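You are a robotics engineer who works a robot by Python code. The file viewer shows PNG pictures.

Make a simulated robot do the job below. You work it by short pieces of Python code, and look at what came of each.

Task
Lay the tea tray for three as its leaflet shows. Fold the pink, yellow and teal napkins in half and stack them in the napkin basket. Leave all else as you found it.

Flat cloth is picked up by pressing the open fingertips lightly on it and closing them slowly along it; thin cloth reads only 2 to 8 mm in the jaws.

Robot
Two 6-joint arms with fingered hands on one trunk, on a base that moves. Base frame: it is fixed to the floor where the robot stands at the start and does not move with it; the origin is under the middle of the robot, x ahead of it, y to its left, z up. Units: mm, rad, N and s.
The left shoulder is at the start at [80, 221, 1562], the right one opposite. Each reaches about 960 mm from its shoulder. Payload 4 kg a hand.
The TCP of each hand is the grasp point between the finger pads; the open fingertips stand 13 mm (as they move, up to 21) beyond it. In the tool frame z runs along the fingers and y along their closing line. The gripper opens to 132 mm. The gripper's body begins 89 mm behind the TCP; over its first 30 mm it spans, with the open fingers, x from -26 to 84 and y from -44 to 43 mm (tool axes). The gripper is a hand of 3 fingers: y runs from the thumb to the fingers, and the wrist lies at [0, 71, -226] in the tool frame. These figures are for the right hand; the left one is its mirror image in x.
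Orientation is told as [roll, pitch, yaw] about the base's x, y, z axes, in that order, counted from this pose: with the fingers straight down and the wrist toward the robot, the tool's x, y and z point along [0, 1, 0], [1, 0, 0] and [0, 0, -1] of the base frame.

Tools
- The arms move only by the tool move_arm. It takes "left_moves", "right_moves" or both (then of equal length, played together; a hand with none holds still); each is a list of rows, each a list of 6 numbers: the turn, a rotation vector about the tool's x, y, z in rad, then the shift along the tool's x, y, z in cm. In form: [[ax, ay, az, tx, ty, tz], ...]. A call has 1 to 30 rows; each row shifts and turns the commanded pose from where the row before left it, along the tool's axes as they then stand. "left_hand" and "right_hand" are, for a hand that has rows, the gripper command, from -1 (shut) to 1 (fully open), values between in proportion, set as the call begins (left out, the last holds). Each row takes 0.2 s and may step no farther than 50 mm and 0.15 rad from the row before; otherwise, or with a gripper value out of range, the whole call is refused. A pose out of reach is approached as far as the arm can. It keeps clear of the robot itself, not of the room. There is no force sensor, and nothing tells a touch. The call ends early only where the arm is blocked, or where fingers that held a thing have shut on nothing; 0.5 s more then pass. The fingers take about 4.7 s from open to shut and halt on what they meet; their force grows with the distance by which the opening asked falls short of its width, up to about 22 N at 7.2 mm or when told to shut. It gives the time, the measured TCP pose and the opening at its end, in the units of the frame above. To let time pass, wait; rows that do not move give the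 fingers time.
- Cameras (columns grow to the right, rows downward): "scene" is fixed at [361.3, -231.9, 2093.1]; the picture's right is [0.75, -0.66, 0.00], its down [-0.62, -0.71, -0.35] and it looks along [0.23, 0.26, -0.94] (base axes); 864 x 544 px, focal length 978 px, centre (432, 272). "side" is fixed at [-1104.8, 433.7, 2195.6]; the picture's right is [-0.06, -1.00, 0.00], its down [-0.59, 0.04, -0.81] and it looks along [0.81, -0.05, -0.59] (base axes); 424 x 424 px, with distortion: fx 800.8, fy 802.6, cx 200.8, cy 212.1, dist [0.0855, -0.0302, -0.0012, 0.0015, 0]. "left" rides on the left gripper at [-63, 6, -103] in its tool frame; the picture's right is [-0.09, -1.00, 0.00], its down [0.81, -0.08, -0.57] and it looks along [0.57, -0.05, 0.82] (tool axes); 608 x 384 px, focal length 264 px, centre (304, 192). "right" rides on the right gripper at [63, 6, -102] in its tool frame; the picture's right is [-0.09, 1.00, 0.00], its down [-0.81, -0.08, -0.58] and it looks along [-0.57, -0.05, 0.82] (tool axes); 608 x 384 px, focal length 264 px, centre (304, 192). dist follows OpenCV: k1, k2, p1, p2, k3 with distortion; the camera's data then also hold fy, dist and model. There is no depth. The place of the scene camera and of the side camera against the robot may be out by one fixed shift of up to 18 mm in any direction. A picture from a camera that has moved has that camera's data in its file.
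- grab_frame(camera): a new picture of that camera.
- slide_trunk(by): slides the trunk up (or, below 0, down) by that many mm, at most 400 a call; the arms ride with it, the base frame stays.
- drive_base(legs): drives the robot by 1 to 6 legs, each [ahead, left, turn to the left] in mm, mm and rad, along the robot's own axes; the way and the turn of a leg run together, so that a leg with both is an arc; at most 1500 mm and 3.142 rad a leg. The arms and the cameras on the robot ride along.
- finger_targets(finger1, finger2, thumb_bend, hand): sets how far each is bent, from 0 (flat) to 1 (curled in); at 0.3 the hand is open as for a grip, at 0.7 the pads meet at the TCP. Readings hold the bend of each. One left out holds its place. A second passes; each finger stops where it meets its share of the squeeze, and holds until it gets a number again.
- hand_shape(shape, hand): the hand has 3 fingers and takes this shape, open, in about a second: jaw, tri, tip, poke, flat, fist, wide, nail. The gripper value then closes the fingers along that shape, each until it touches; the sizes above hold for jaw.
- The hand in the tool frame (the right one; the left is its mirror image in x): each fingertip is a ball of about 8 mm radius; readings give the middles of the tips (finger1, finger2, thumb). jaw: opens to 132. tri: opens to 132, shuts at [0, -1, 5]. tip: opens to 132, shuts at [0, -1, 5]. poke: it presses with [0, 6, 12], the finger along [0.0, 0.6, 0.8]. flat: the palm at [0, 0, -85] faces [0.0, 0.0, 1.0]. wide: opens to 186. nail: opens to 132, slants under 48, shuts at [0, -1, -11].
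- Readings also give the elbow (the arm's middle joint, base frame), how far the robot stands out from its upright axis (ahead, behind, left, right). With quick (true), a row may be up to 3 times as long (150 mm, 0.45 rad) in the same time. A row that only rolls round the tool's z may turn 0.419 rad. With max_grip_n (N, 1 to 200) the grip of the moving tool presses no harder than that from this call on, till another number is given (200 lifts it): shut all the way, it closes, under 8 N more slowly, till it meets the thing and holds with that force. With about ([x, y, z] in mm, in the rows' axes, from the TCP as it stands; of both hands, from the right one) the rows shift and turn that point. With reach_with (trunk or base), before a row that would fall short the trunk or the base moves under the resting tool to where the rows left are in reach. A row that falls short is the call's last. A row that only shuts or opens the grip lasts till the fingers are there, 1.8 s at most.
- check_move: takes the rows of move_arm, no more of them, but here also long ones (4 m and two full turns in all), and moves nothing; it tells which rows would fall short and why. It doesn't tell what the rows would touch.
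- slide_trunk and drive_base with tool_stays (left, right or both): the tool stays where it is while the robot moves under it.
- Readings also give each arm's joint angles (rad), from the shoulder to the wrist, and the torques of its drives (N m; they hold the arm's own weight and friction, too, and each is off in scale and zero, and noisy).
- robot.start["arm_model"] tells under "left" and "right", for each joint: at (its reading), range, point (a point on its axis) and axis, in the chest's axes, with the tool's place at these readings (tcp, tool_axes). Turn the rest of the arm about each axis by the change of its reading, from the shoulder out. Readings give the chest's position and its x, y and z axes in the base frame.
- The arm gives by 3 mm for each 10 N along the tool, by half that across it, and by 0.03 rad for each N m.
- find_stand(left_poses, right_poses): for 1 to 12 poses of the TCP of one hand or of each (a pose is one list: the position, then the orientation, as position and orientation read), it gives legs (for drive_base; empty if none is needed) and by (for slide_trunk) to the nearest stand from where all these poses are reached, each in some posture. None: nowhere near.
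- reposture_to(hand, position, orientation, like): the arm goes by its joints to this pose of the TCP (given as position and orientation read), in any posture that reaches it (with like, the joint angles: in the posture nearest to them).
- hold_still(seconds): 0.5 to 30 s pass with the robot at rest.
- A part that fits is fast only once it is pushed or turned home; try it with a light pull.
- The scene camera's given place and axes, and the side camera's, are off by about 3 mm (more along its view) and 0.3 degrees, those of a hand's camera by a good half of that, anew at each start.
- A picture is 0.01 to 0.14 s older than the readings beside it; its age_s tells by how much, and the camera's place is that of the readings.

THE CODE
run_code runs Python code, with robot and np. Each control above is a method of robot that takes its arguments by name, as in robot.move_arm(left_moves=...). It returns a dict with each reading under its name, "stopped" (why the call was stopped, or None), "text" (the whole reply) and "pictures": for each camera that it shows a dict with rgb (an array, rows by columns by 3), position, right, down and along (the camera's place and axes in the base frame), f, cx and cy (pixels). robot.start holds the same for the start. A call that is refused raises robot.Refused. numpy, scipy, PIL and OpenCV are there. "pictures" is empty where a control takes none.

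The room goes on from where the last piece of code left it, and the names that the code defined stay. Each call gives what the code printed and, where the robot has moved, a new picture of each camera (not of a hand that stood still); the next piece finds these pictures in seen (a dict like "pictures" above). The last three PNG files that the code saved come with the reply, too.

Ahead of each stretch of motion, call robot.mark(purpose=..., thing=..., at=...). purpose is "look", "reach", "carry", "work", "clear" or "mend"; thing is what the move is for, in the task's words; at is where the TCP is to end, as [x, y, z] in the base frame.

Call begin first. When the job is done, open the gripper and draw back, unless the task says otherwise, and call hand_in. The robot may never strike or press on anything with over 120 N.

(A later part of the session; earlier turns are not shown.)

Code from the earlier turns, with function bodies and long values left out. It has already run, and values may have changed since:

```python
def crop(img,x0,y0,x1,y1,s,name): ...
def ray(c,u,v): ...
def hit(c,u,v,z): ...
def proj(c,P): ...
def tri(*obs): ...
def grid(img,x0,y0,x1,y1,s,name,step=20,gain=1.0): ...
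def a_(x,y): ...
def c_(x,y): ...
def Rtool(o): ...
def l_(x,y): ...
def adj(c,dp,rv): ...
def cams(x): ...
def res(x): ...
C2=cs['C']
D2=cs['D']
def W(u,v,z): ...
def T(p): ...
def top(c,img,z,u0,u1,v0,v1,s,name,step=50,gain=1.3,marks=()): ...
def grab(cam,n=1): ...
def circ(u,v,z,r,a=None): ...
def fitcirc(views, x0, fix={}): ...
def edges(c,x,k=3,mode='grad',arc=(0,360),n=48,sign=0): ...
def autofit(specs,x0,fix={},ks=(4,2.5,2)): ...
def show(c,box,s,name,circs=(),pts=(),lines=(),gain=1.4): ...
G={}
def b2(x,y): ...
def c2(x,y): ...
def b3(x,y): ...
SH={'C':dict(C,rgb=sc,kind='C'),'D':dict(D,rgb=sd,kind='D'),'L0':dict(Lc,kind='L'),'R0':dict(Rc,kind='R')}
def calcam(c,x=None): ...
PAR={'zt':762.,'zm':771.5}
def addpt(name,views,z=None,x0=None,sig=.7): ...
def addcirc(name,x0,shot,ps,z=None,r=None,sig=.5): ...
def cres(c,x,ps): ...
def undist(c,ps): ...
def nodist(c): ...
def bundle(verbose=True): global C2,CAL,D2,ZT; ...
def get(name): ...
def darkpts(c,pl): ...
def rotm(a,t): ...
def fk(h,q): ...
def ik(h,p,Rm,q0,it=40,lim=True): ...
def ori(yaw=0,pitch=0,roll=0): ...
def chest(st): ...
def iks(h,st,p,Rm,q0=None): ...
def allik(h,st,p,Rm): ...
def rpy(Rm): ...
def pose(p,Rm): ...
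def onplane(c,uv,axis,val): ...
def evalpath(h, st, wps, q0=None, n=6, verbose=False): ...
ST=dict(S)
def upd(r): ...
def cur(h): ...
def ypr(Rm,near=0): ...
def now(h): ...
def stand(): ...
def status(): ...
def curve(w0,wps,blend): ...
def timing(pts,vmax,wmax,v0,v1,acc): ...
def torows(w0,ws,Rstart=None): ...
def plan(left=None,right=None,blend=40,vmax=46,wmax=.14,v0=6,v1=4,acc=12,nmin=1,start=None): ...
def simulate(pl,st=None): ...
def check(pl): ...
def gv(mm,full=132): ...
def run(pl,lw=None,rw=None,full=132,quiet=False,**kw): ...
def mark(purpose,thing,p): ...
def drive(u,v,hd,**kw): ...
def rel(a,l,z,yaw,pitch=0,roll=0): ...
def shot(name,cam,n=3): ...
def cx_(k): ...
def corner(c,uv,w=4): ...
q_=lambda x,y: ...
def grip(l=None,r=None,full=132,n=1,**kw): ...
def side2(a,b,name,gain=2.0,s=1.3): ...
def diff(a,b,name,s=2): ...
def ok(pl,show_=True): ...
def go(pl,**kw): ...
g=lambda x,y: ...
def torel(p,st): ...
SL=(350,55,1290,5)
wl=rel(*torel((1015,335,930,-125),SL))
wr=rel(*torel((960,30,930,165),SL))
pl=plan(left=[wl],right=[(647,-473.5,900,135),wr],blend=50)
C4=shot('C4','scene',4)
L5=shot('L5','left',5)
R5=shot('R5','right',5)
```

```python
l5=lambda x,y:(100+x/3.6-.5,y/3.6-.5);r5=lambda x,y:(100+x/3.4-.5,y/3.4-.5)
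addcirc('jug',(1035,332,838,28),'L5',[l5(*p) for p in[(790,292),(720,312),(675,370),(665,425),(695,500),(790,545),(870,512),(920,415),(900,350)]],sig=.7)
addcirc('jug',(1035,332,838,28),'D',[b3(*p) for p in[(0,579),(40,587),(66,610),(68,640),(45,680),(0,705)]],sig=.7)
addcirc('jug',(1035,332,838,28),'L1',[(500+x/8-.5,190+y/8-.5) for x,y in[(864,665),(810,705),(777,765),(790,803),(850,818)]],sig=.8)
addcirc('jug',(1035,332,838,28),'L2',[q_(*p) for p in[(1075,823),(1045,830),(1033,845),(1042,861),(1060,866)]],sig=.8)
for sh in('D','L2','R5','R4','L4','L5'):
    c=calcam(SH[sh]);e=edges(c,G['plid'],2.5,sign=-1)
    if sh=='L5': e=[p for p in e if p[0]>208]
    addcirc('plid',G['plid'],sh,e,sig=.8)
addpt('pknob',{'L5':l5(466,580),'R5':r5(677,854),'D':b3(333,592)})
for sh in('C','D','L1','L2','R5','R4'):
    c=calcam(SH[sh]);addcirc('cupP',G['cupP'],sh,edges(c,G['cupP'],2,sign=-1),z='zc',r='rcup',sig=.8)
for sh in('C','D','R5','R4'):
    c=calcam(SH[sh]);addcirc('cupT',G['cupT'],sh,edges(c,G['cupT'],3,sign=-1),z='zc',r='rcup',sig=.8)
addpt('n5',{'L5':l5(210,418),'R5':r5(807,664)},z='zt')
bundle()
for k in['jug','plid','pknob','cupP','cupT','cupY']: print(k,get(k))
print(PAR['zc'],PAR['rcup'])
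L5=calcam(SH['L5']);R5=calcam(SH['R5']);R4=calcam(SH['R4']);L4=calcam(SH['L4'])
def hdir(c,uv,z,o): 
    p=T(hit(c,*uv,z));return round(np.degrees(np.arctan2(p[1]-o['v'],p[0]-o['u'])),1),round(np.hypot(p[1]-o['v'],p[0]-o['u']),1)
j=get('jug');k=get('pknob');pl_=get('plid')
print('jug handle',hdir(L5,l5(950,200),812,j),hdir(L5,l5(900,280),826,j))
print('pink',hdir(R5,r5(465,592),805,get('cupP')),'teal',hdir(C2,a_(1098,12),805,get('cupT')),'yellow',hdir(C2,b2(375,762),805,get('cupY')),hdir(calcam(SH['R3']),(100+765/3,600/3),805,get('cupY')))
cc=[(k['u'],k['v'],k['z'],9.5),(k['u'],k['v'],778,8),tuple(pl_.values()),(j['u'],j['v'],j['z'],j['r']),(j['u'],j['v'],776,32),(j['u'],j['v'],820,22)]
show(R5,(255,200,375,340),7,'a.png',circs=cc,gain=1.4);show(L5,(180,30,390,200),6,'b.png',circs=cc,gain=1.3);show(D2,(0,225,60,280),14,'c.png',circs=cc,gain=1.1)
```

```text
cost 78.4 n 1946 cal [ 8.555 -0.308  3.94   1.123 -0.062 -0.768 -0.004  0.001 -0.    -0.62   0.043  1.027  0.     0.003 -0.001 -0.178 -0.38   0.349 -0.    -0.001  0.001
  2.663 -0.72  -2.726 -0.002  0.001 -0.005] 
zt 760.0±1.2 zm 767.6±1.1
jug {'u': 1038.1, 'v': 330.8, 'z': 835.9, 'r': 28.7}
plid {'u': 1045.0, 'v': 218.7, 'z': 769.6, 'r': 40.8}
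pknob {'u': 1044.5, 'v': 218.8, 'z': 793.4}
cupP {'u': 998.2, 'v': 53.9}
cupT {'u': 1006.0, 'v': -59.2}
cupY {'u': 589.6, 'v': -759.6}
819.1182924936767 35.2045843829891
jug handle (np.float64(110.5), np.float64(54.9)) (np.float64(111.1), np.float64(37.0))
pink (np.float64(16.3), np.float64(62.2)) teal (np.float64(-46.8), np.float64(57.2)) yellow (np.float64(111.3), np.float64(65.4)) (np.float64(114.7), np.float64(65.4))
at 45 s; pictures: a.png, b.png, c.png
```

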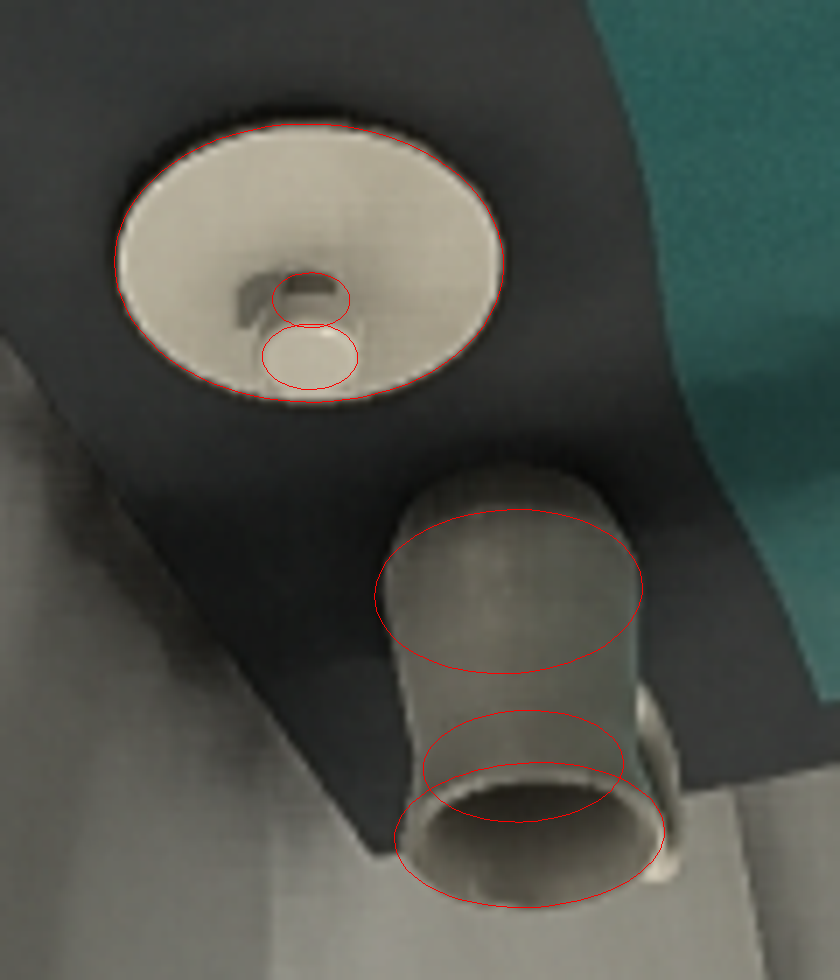

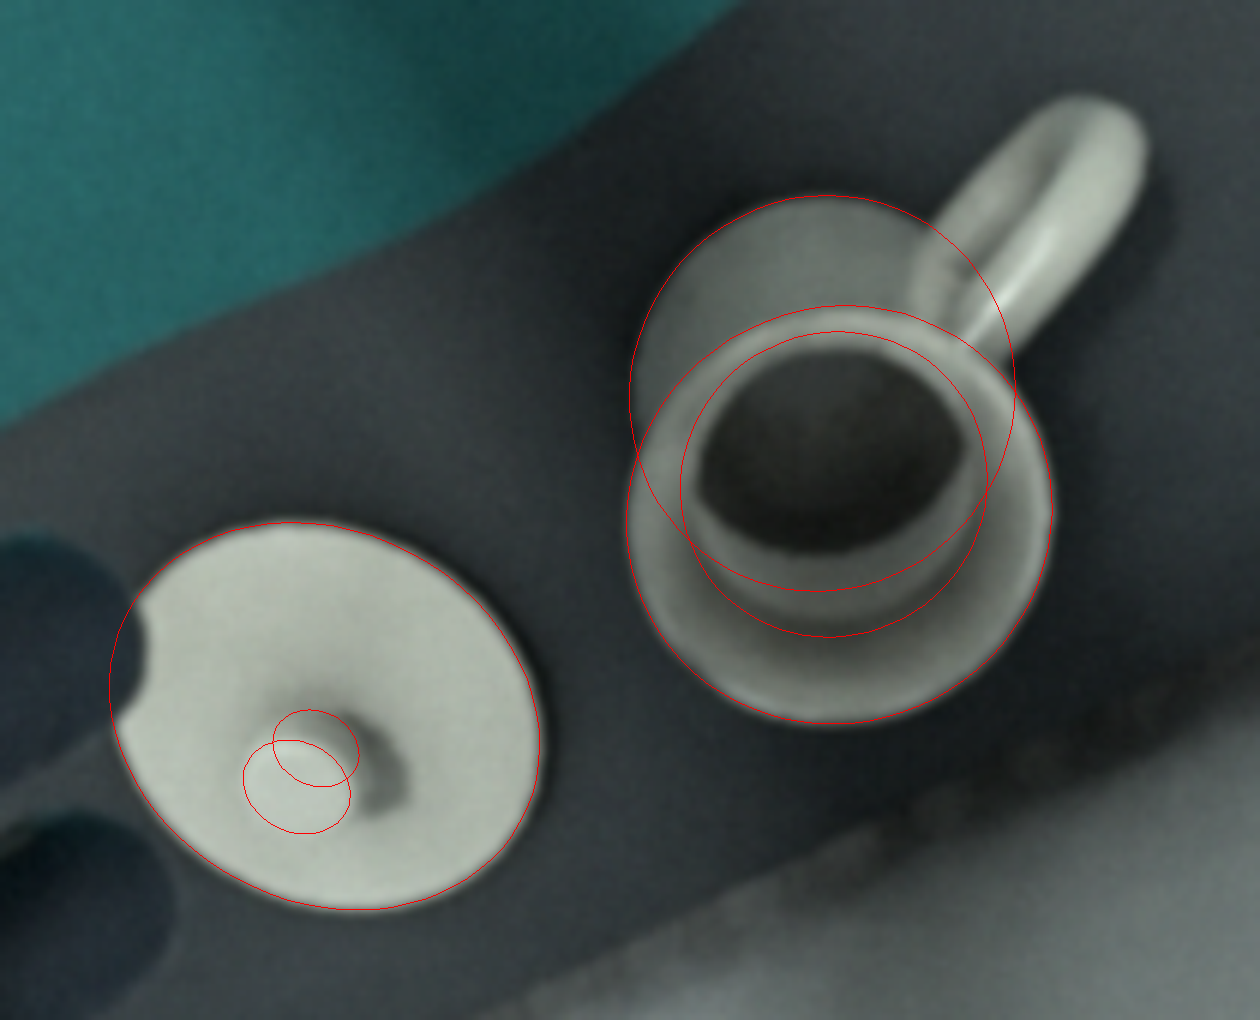

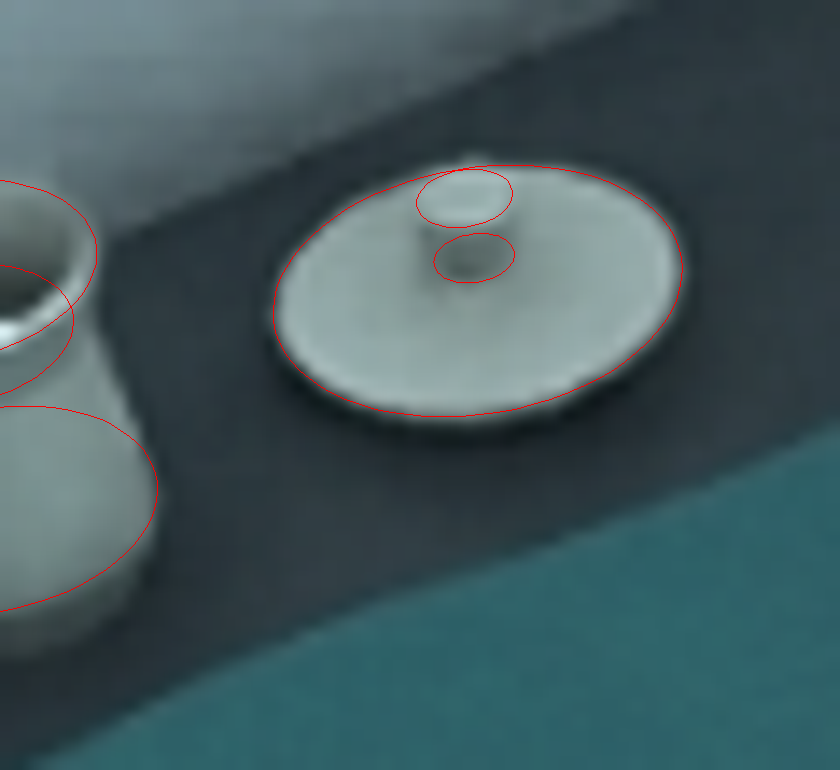

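```python
grid(R4['rgb'],280,190,420,300,8,'a.png',step=10,gain=2)
for uv in[(341,226),(348,246),(350,236),(383,238)]: print(uv,T(hit(R4,*uv,0)).round(),T(hit(R4,*uv,80)).round())
print('table corner',T(hit(R4,305,234,760)),T(hit(L5,*l5(1302,353),760)))
camR=dict(position=np.array([63,6,-102.]),right=np.array([-.093,.9956,0]),down=np.array([-.814,-.076,-.576]),along=np.array([-.572,-.054,.818]),f=263.7,cx=304,cy=192)
def onx(uv,x):
    o,d=ray(camR,*uv);return (o+d*(x-o[0])/d[0]).round(1)
for w,a,b in[(132,(68,268),(556,207)),(104,(52,275),(565,206)),(96,(47,277),(567,207)),(67,(64,270),(547,202))]:
    print(w,'thumb',onx(a,11),'finger',onx(b,23))
print('wall corner by side',[ (z,onplane(D2,(140+1012/7,70+y/7),1,-850)) for z,y in[(0,50),(0,300)]])
```

```text
(341, 226) [1135. 1176.    0.] [1123. 1101.   80.]
(348, 246) [1143. 1379.    0.] [1130. 1292.   80.]
(350, 236) [1104. 1288.    0.] [1093. 1207.   80.]
(383, 238) [ 895. 1390.    0.] [ 897. 1302.   80.]
table corner [1125.016  458.958  760.   ] [1119.69   461.149  760.   ]
132 thumb [ 11.  -63.5 -55.1] finger [ 23.   56.5 -57.6]
104 thumb [ 11.  -66.4 -57.2] finger [ 23.   58.4 -57.5]
96 thumb [ 11.  -67.3 -57.8] finger [ 23.   58.6 -57.8]
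67 thumb [ 11.  -64.2 -55.7] finger [ 23.   56.  -55.7]
wall corner by side [(0, array([1129., -850.,  918.])), (0, array([1116.6, -850. ,  782.6]))]
at 45 s; pictures: a.png
```

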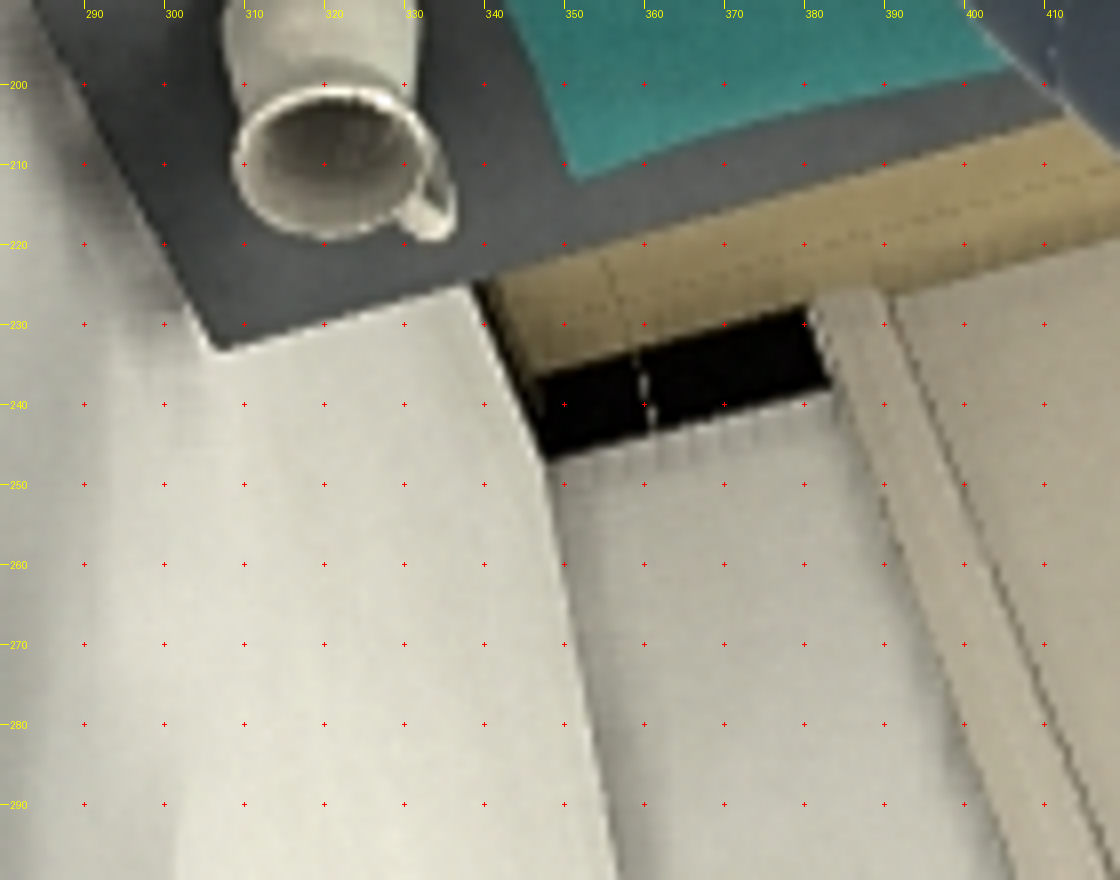

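```python
mark('reach','milk jug',(1038.1,330.8,817))
pl=plan(left=[(1038.1,330.8,875,-135),(1038.1,330.8,817,-135)],blend=25,vmax=32);go(pl,lw=84)
grip(l=0);print(ST['left_fingertips'])
A=shot('Lj0','left',2)
```

```text
t 46.3 stopped: None stand [ 351.4   52.4 1302.5    4.2]
  left [1037.8  331.   815.8 -134.7    0.     0.2] w 83.7 q [-0.08  0.55  1.26 -0.5  -1.3  -2.34]
  right [963.8  20.4 941.6 164.1  -0.1   0.2] w 96.9 q [-0.34  0.45  1.82 -0.43 -1.68 -2.62]
t 48.5 stopped: None stand [ 351.5   52.5 1302.5    4.2]
  left [1037.8  331.2  815.6 -134.7   -0.     0.2] w 43.5 q [-0.08  0.55  1.26 -0.5  -1.3  -2.34]
  right [963.8  20.5 941.5 164.1  -0.1   0.2] w 96.9 q [-0.34  0.45  1.82 -0.43 -1.68 -2.62]
[[-12.9, 30.1, 4.5], [12.1, 30.2, 4.9], [-0.5, -28.9, 3.4]]
at 49 s; pictures: scene, left, side
```

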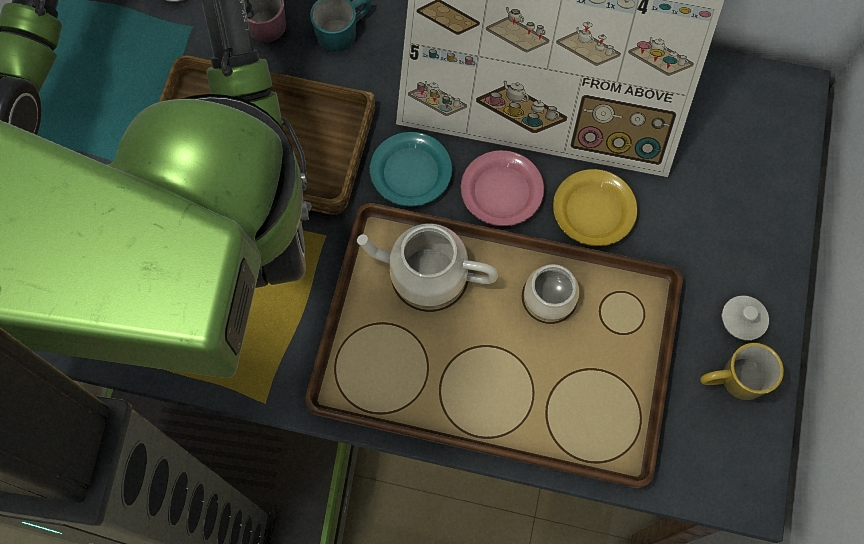

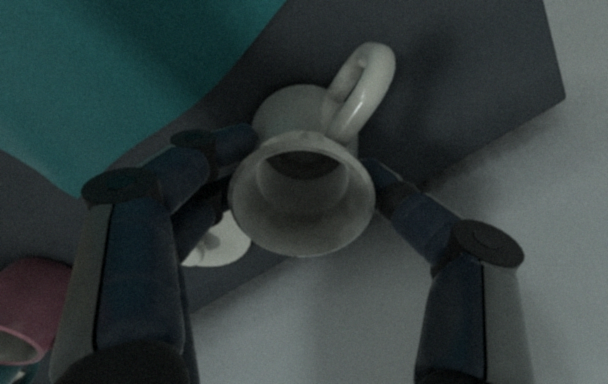

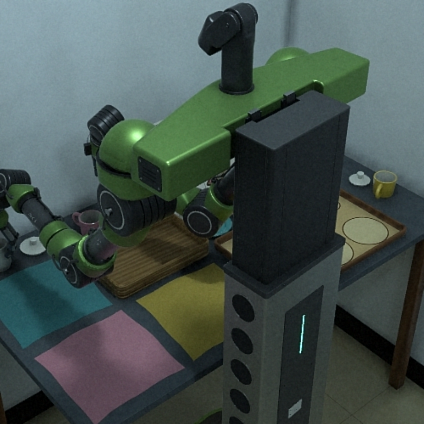

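```python
mark('reach','teapot lid',(1044.7,218.8,790))
pl=plan(left=[(1036,332,865,-135),(900,450,875,-115)],right=[(1030,170,880,182),(1044.7,218.8,828,185)],blend=35,vmax=38,acc=9);simulate(pl);go(pl,rw=48)
B=shot('Lj1','left',2);diff(A['rgb'],B['rgb'],'a.png')
R6=shot('R6','right',4);k=get('pknob')
show(R6,(180,40,430,260),4.5,'b.png',circs=[(k['u'],k['v'],k['z'],9.5),(k['u'],k['v'],778,8),tuple(get('plid').values())],gain=1.5);print(ST['right_fingertips'])
```

```text
left 10 rows; margins [0.65, 0.63, 0.6, 0.54, 0.49, 0.46, 0.43, 0.41, 0.39, 0.39] max dq 0.10 q end [ 0.16  0.32  1.79 -0.53 -1.62 -2.4 ]
right 10 rows; margins [0.36, 0.4, 0.4, 0.4, 0.4, 0.4, 0.43, 0.46, 0.48, 0.5] max dq 0.16 q end [-0.55  0.83  0.78 -0.39 -1.02 -2.5 ]
t 51.8 stopped: None stand [ 351.4   52.4 1302.5    4.2]
  left [ 900.6  451.5  874.7 -115.3   -0.2   -0.1] w 43.5 q [ 0.15  0.31  1.8  -0.53 -1.63 -2.41]
  right [1044.5  218.5  827.8  184.7    0.1    0.1] w 47.5 q [-0.54  0.79  0.86 -0.39 -1.05 -2.52]
[[11.9, 32.3, 4.1], [-11.8, 31.6, 4.9], [0.3, -33.0, 3.9]]
at 52 s; pictures: scene, right, left, side, a.png, b.png
```

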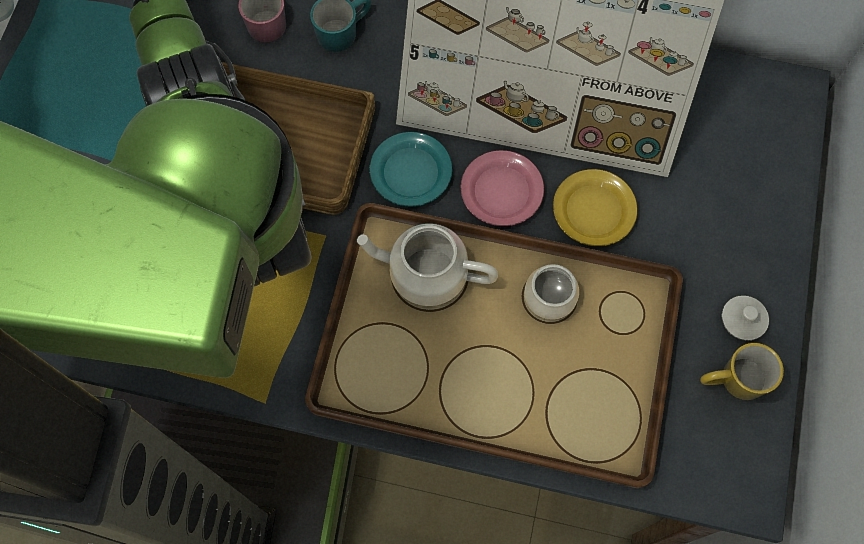

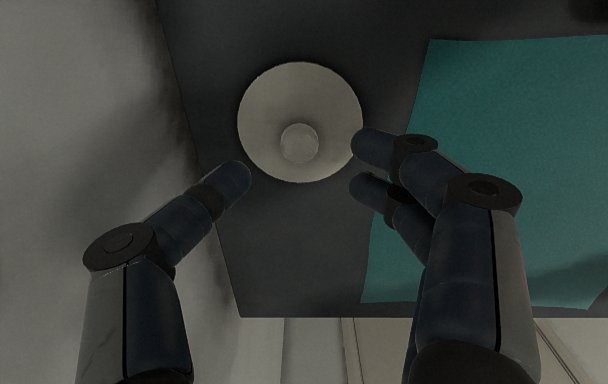

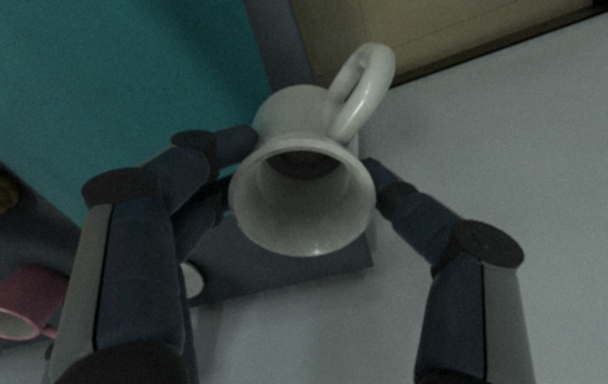

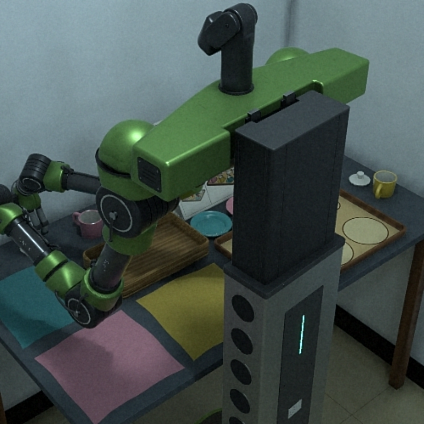

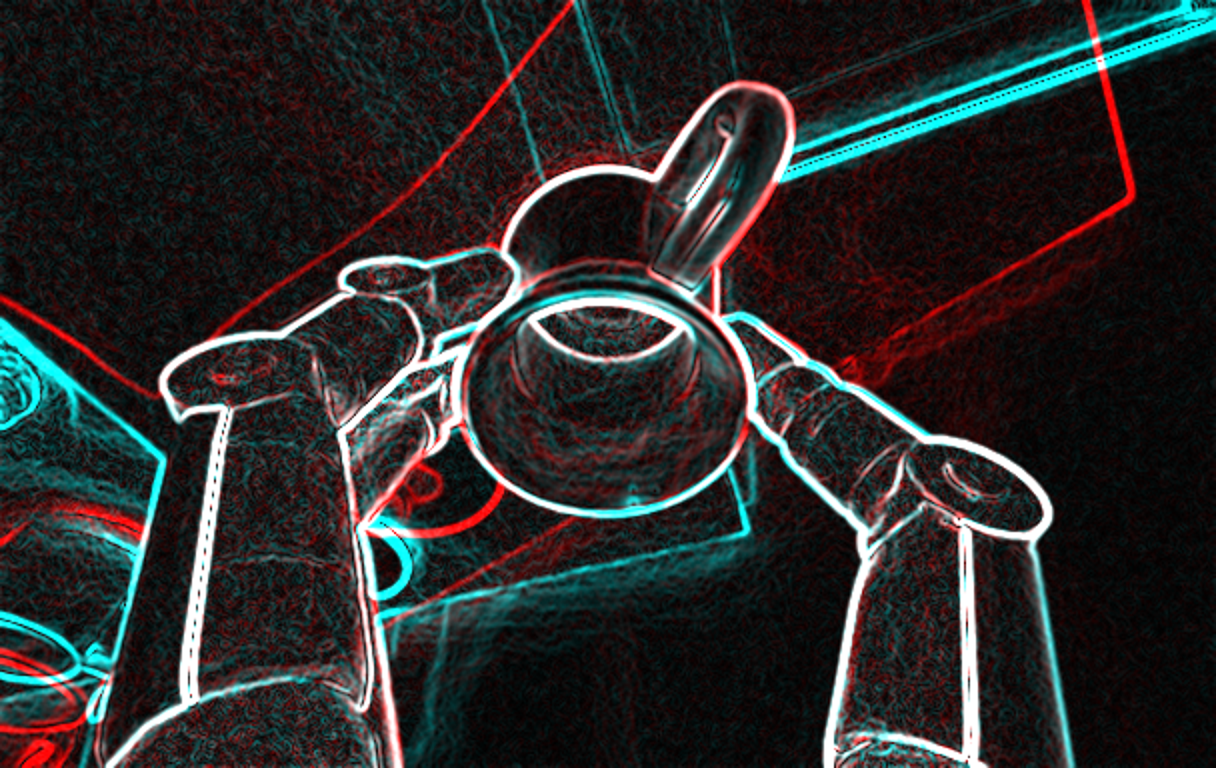

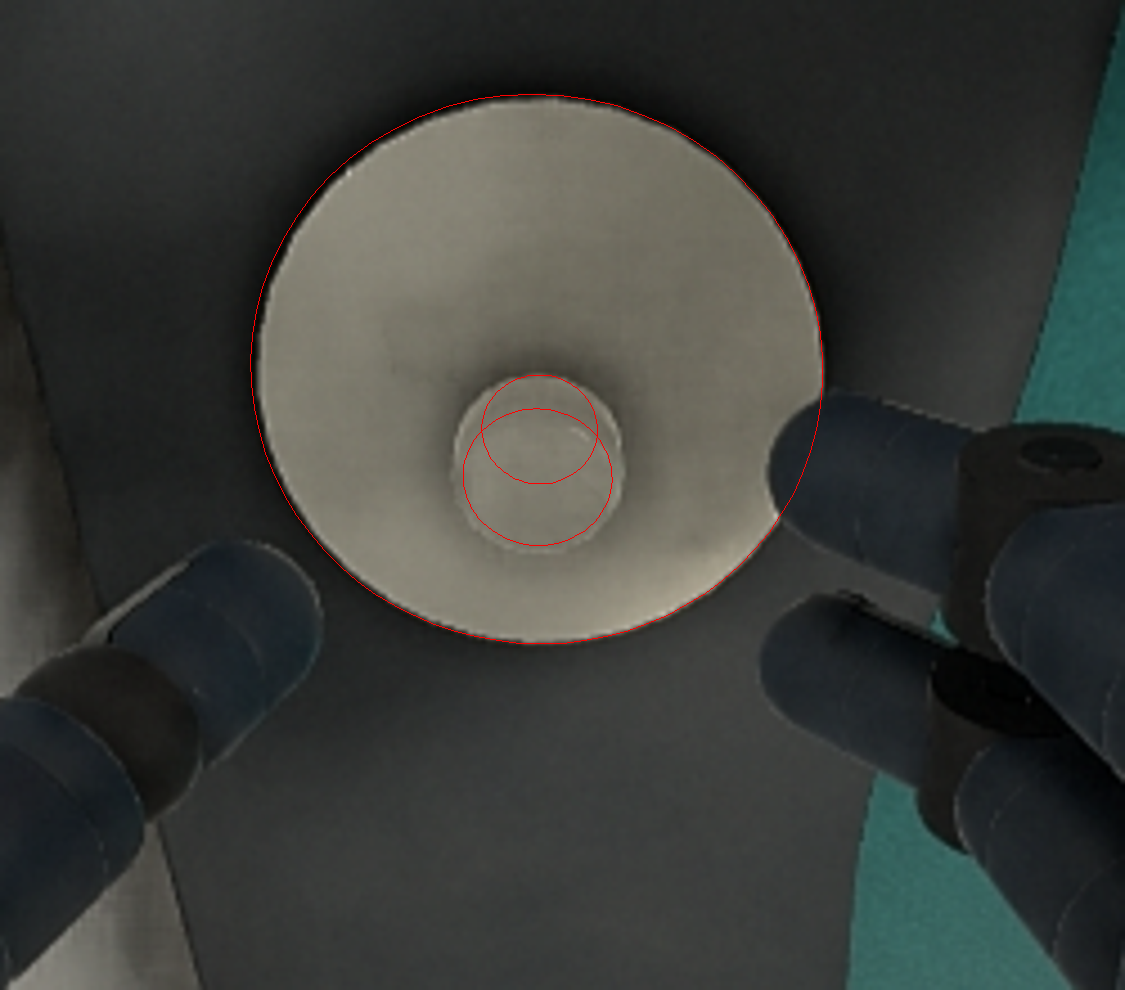

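```python
pl=plan(right=[(1046.3,218.9,790,185)],vmax=20,v1=3,acc=6);go(pl,rw=40)
grip(r=0,max_grip_n=12);print(ST['right_fingertips'])
A2=shot('Rl0','right',2)
```

```text
t 53.1 stopped: None stand [ 351.4   52.4 1302.5    4.2]
  left [ 900.5  451.4  874.7 -115.3   -0.2   -0.1] w 43.5 q [ 0.15  0.31  1.8  -0.53 -1.63 -2.41]
  right [1046.1  219.3  790.   185.2   -0.1   -0.1] w 38.9 q [-0.54  0.83  0.69 -0.42 -0.93 -2.46]
t 54.8 stopped: None stand [ 351.4   52.4 1302.6    4.2]
  left [ 900.6  451.1  874.5 -115.3   -0.2   -0.1] w 43.5 q [ 0.15  0.31  1.8  -0.53 -1.63 -2.41]
  right [1046.2  219.2  790.7  185.2   -0.2   -0.2] w 12.7 q [-0.54  0.83  0.68 -0.42 -0.93 -2.46]
[[12.4, 13.1, 5.8], [-12.2, 13.1, 4.6], [-0.3, -15.1, 3.9]]
at 55 s; pictures: scene, right, side
```

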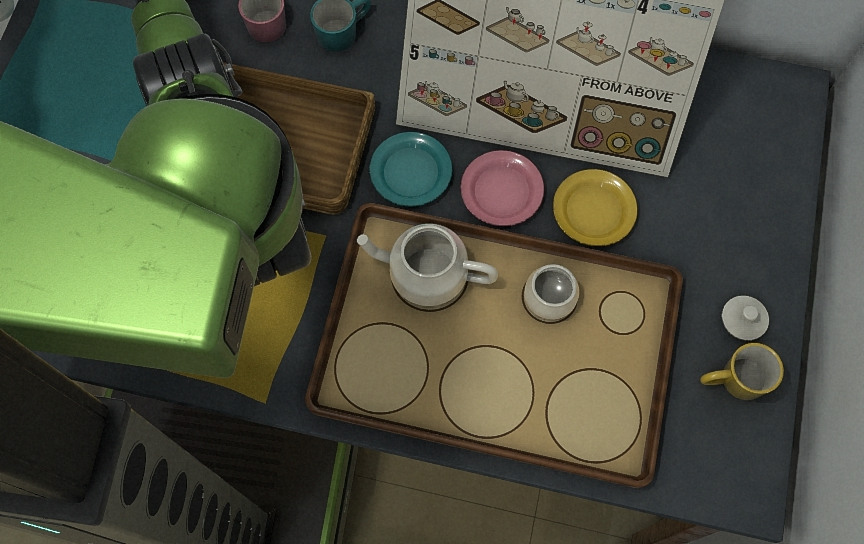

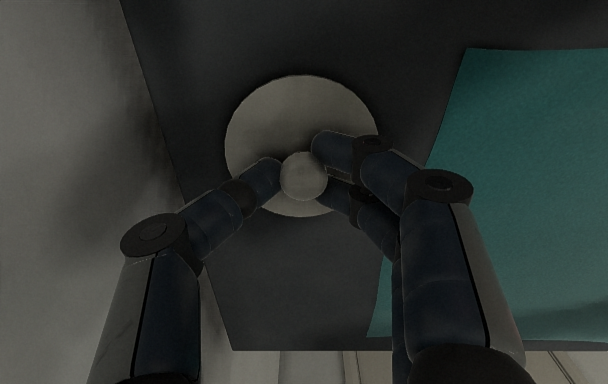

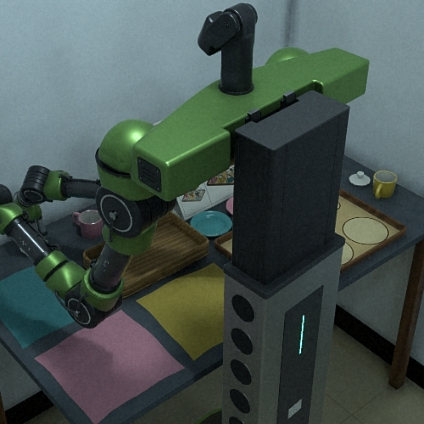

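```python
for st in[(270,-430,1520,0),(290,-420,1520,0),(290,-420,1550,0),(280,-410,1500,0),(300,-400,1520,0),(280,-420,1520,-8)]:
    print(st)
    print(' jug',evalpath('left',st,[(700,-150,1050,-115),(640,-420,930,-50,10,-12),(645,-577,870,24),(645,-577,823,24),(645,-577,880,24),(700,-300,950,-60,10,-5)])[0],
      'lid',evalpath('right',st,[(580,-720,1000,110),(640,-297,930,140),(640,-297,885,140),(640,-297,930,140),(676,-749,880,100),(676,-749,790,100),(676,-749,870,100),(645,-471,870,135),(645,-471,845,135)])[0],
      'sY',evalpath('right',st,[(796,-511,840,127),(796,-511,776,127),(796,-511,900,127),(490,-412,900,135),(490,-412,785,135)])[0],
      'sP',evalpath('left',st,[(796,-371,840,-127),(796,-371,776,-127),(796,-371,930,-127),(490,-261,930,-135),(490,-261,785,-135)])[0],
      'sT',evalpath('left',st,[(796,-231,840,-127),(796,-231,776,-127),(796,-231,930,-127),(490,-562,930,-135),(490,-562,785,-135)])[0],
      'cY',evalpath('right',st,[(590,-760,850,25),(590,-760,805,25),(590,-760,850,25),(490,-412,860,182),(490,-412,820,182)])[0])
```

```text
(270, -430, 1520, 0)
 jug -0.26 lid 0.16 sY 0.09 sP 0.35 sT -0.02 cY -0.0
(290, -420, 1520, 0)
 jug -0.26 lid 0.14 sY 0.06 sP 0.32 sT -0.05 cY 0.03
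(290, -420, 1550, 0)
 jug -0.17 lid 0.21 sY 0.13 sP 0.36 sT 0.02 cY 0.1
(280, -410, 1500, 0)
 jug -0.31 lid 0.13 sY 0.04 sP 0.27 sT -0.08 cY -0.02
(300, -400, 1520, 0)
 jug -0.27 lid 0.16 sY 0.06 sP 0.22 sT -0.06 cY 0.06
(280, -420, 1520, -8)
 jug -0.27 lid 0.19 sY 0.13 sP 0.29 sT -0.08 cY -0.01
at 55 s; pictures: none, as the robot has not moved
```

```python
for st in[(290,-440,1562,0),(300,-430,1562,0),(310,-430,1562,0),(300,-440,1562,-5),(280,-440,1545,0),(310,-440,1575,0)]:
    print(st)
    print(' jug',evalpath('left',st,[(760,-150,1100,-120),(690,-400,950,-110),(650,-545,895,-60,6,-9),(645,-577,865,-10,4,-5),(645,-577,850,24),(645,-577,823,24),(645,-577,875,24,3,-4),(660,-520,890,-30,8,-10),(720,-400,940,-100)])[0],
      'lid',evalpath('right',st,[(580,-720,1000,110),(640,-297,930,150),(640,-297,885,150),(640,-297,930,150),(676,-749,880,100),(676,-749,790,100),(676,-749,870,100),(645,-471,870,135),(645,-471,845,135)])[0],
      'sY',evalpath('right',st,[(796,-511,840,127),(796,-511,776,127),(796,-511,885,127),(540,-430,885,135),(490,-412,830,135),(490,-412,785,135)])[0],
      'sP',evalpath('left',st,[(796,-371,840,-127),(796,-371,776,-127),(796,-371,925,-127),(520,-261,925,-135),(490,-261,785,-135)])[0],
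      'sT',evalpath('left',st,[(796,-231,840,-127),(796,-231,776,-127),(796,-231,925,-127),(620,-420,925,-135),(490,-562,860,-135),(490,-562,785,-135)])[0],
      'cY',evalpath('right',st,[(590,-760,850,25),(590,-760,805,25),(590,-760,850,25),(490,-412,860,182),(490,-412,820,182)])[0])
```

```text
(290, -440, 1562, 0)
 jug -0.04 lid 0.27 sY 0.28 sP 0.31 sT 0.23 cY 0.11
(300, -430, 1562, 0)
 jug -0.05 lid 0.27 sY 0.27 sP 0.34 sT 0.21 cY 0.13
(310, -430, 1562, 0)
 jug -0.06 lid 0.26 sY 0.26 sP 0.41 sT 0.2 cY 0.14
(300, -440, 1562, -5)
 jug -0.07 lid 0.28 sY 0.18 sP 0.43 sT 0.19 cY 0.09
(280, -440, 1545, 0)
 jug -0.09 lid 0.25 sY 0.26 sP 0.42 sT 0.2 cY 0.06
(310, -440, 1575, 0)
 jug -0.02 lid 0.27 sY 0.28 sP 0.31 sT 0.23 cY 0.16
at 55 s; pictures: none, as the robot has not moved
```

```python
mark('carry','milk jug and teapot lid',(645,-577,823))
upd(robot.slide_trunk(by=260));status()
B2=shot('Rl1','right',2);diff(A2['rgb'],B2['rgb'],'a.png')
ST2=(285,-440,1562,0)
wl=rel(*torel((715,-340,955,-108),ST2));wr=rel(*torel((600,-700,980,125),ST2));print(wl,wr)
pl=plan(left=[wl],right=[wr],vmax=42,acc=9);simulate(pl);print(ok(pl))
```

```text
t 58.4 stopped: None stand [ 351.4   52.4 1562.6    4.2]
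  left [ 900.3  450.8 1133.2 -115.3   -0.2   -0.1] w 43.5 q [ 0.15  0.31  1.8  -0.53 -1.63 -2.4 ]
  right [1046.   219.3 1049.2  185.2   -0.2   -0.2] w 11.9 q [-0.54  0.82  0.69 -0.42 -0.93 -2.46]
(np.float64(772.9161558578598), np.float64(183.8247169075923), 955.5999999999999, np.float64(-103.77836278181621), 0, 0) (np.float64(684.7295144289092), np.float64(-183.66421663120377), 980.5999999999999, np.float64(129.2216372181838), 0, 0)
left 17 rows; margins [0.39, 0.39, 0.39, 0.38, 0.38, 0.37, 0.36, 0.35, 0.33, 0.32, 0.3, 0.28, 0.26, 0.25, 0.24, 0.24, 0.23] max dq 0.09 q end [-0.52 -0.01  1.67 -0.7  -1.77 -1.47]
right 17 rows; margins [0.49, 0.56, 0.58, 0.6, 0.64, 0.67, 0.67, 0.63, 0.6, 0.58, 0.58, 0.55, 0.49, 0.46, 0.43, 0.42, 0.41] max dq 0.17 q end [-0.1  -0.51  2.16 -0.62 -1.31 -2.03]
True
at 58 s; pictures: scene, right, left, side, a.png
```

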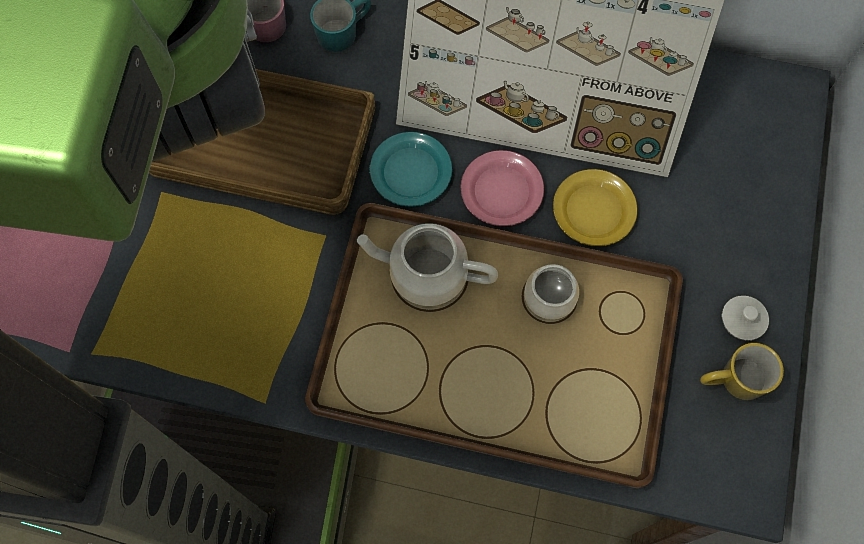

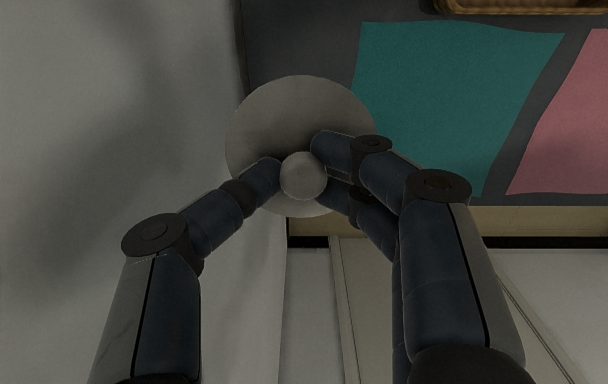

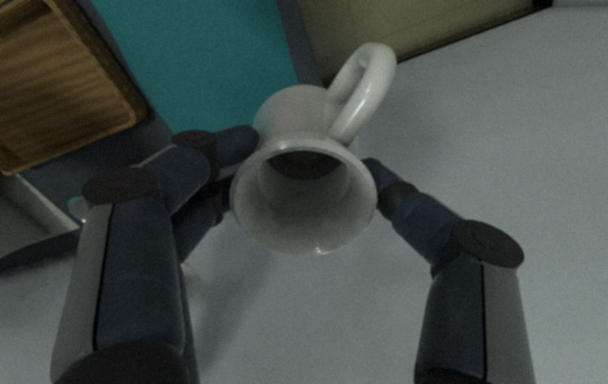

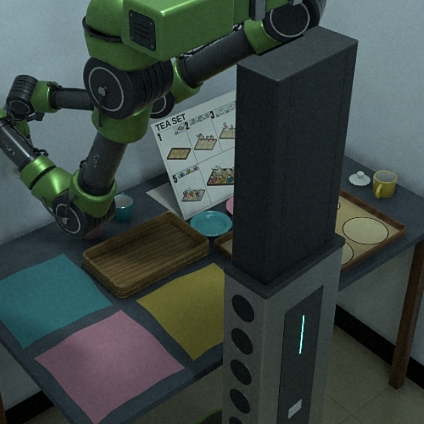

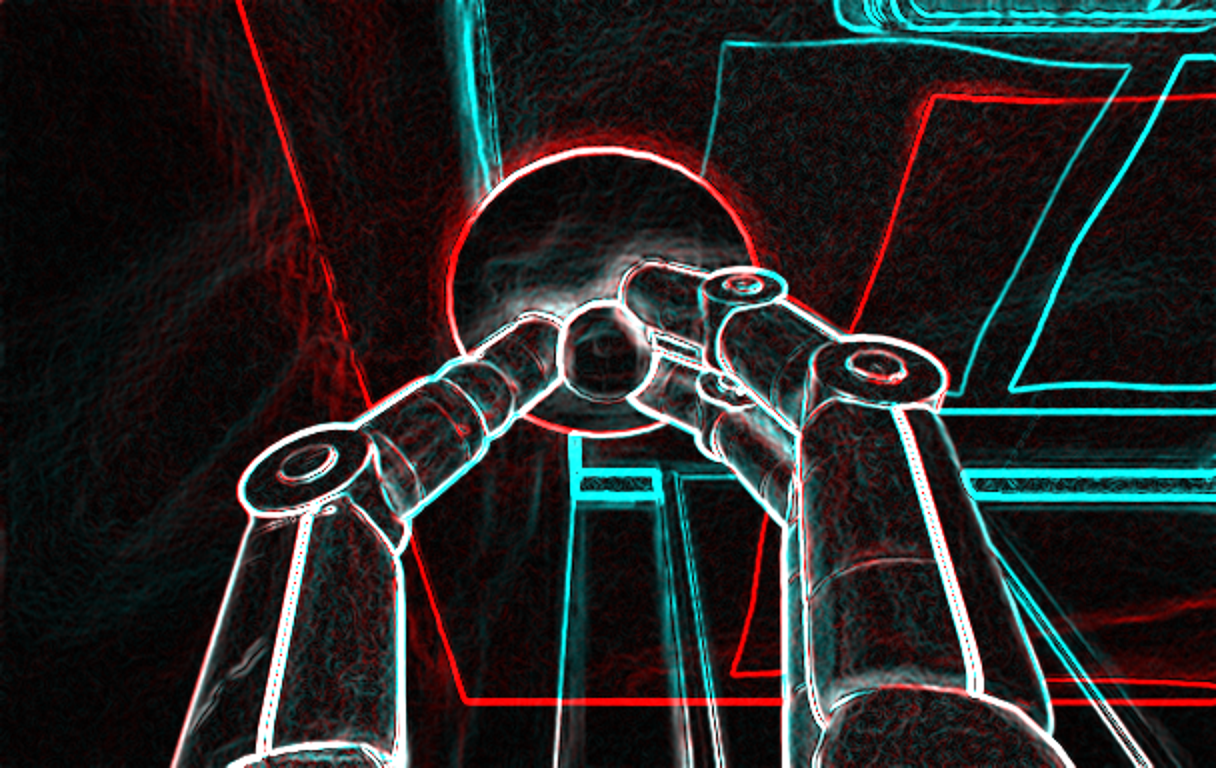

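```python
go(pl,quiet=True)
drive(285,-440,0)
B=shot('Lj2','left',3);diff(A['rgb'],B['rgb'],'a.png')
for ln in(10,14,18):
    pl=plan(left=[(690,-450,940,-100),(652,-550,890,-55,ln*.6,-ln*.8),(645,-577,862,-10,ln*.4,-ln*.5),(645.3,-576.5,848,24),(645.3,-576.5,834,24)],blend=[50,20,10,6],vmax=40,acc=9);simulate(pl);print(ok(pl))
```

```text
[-84.55618577303667, -489.7710047021824, -0.07368146928204133]
t 66.4 stopped: None stand [ 285.  -451.9 1562.7   -0.4]
  left [ 714.5 -356.1  957.1 -108.7    0.3   -0.2] w 42.9 q [-0.54 -0.01  1.68 -0.7  -1.78 -1.46]
  right [ 594.3 -713.6  981.   124.5    0.3   -0.1] w 11.9 q [-0.08 -0.52  2.17 -0.61 -1.3  -2.03]
left 22 rows; margins [0.21, 0.18, 0.13, 0.06, 0.01, -0.01, -0.02, -0.01, 0.02, 0.04, 0.06, 0.08, 0.12, 0.16, 0.2, 0.24, 0.29, 0.34, 0.38, 0.42, 0.46, 0.49] max dq 0.19 q end [-0.74  0.35  0.83  0.63 -1.52  1.02]
left hand would fall short: row 7 (row 7: joint 5 at its end (1 is at the shoulder); short by 20.0 mm and 0.14 rad; another posture of the arm reaches the last pose; with reach_with the robot looks for a place from which the rows are in reach)
False
left 22 rows; margins [0.21, 0.18, 0.12, 0.06, 0.02, 0.01, 0.01, 0.03, 0.06, 0.08, 0.1, 0.12, 0.15, 0.18, 0.22, 0.26, 0.3, 0.34, 0.39, 0.42, 0.46, 0.49] max dq 0.20 q end [-0.74  0.35  0.83  0.63 -1.52  1.02]
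True
left 22 rows; margins [0.21, 0.17, 0.12, 0.06, 0.03, 0.03, 0.04, 0.06, 0.1, 0.13, 0.14, 0.16, 0.18, 0.21, 0.25, 0.28, 0.31, 0.35, 0.39, 0.43, 0.46, 0.49] max dq 0.19 q end [-0.74  0.35  0.83  0.63 -1.52  1.02]
True
at 66 s; pictures: scene, right, left, side, a.png
```

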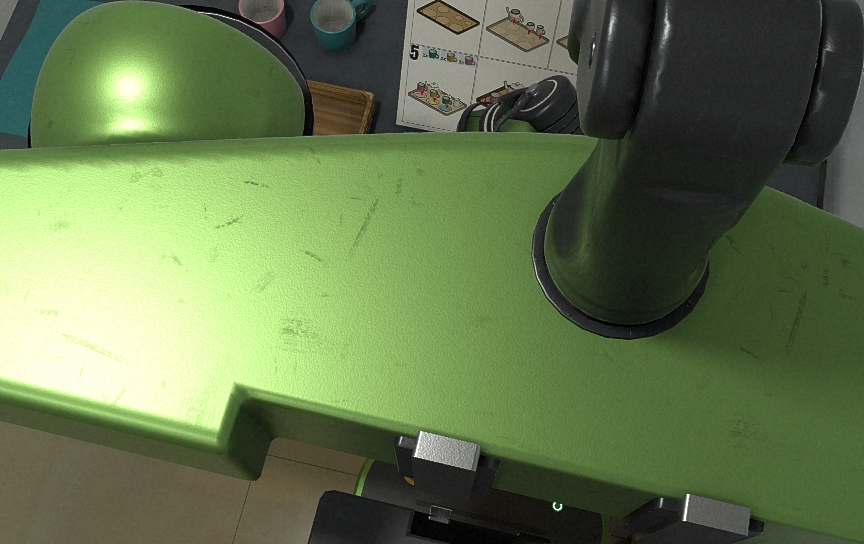

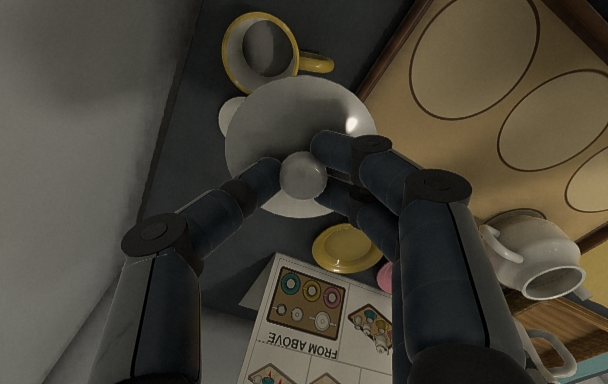

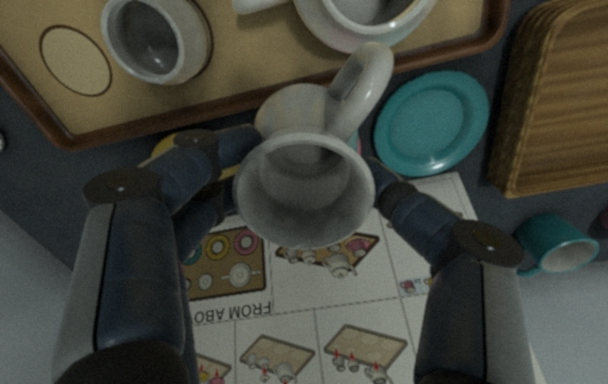

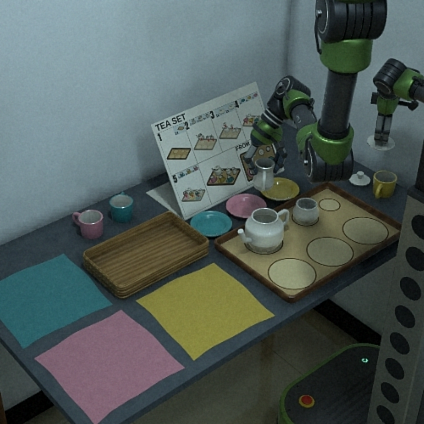

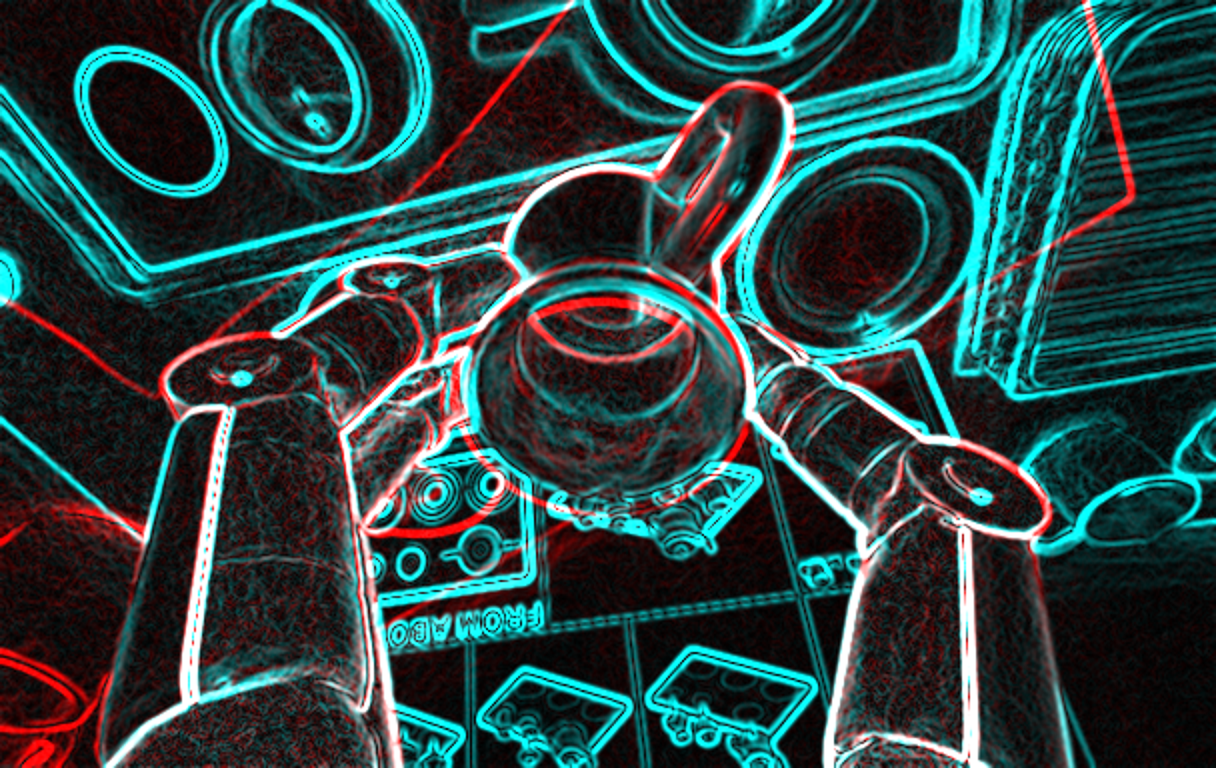

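```python
ln=16
mark('carry','milk jug',(645.3,-576.5,827))
pl=plan(left=[(690,-450,940,-100),(652,-550,892,-55,ln*.6,-ln*.8),(645,-577,866,-10,ln*.4,-ln*.5),(645.3,-576.5,852,24),(645.3,-576.5,839,24)],blend=[50,20,10,6],vmax=40,acc=9);go(pl)
B=shot('Lj3','left',4);p=now('left')
fj=autofit([(B,{})],(p[0],p[1],p[2]+17,28.7),fix={3:28.7},ks=(6,3,2));print(fj)
A=calcam(SH['Lj0']);fj0=autofit([(A,{})],(1038,331,836,28.7),fix={3:28.7},ks=(6,3,2));print(fj0)
j=fj[0];show(B,(150,0,480,280),4,'a.png',circs=[j,(j[0],j[1],j[2]-60,32),cx_('m_jug')],lines=[[(j[0],j[1]-r,j[2]+dz) for r,dz in[(25,-10),(45,-8),(58,-20),(55,-40),(32,-55)]]],gain=1.6)
```

```text
t 71.6 stopped: None stand [ 284.9 -452.2 1562.7   -0.4]
  left [ 645.5 -577.9  838.6   23.9    0.1    0.2] w 41.6 q [-0.74  0.35  0.86  0.63 -1.53  1.03]
  right [ 593.8 -716.2  980.5  124.5    0.3    0.1] w 11.9 q [-0.08 -0.52  2.17 -0.62 -1.3  -2.03]
(array([ 644.7, -577.7,  854.5,   28.7]), 0.69, [44])
(array([1037.5,  329.3,  836.6,   28.7]), 0.64, [45])
at 72 s; pictures: scene, left, side, a.png
```

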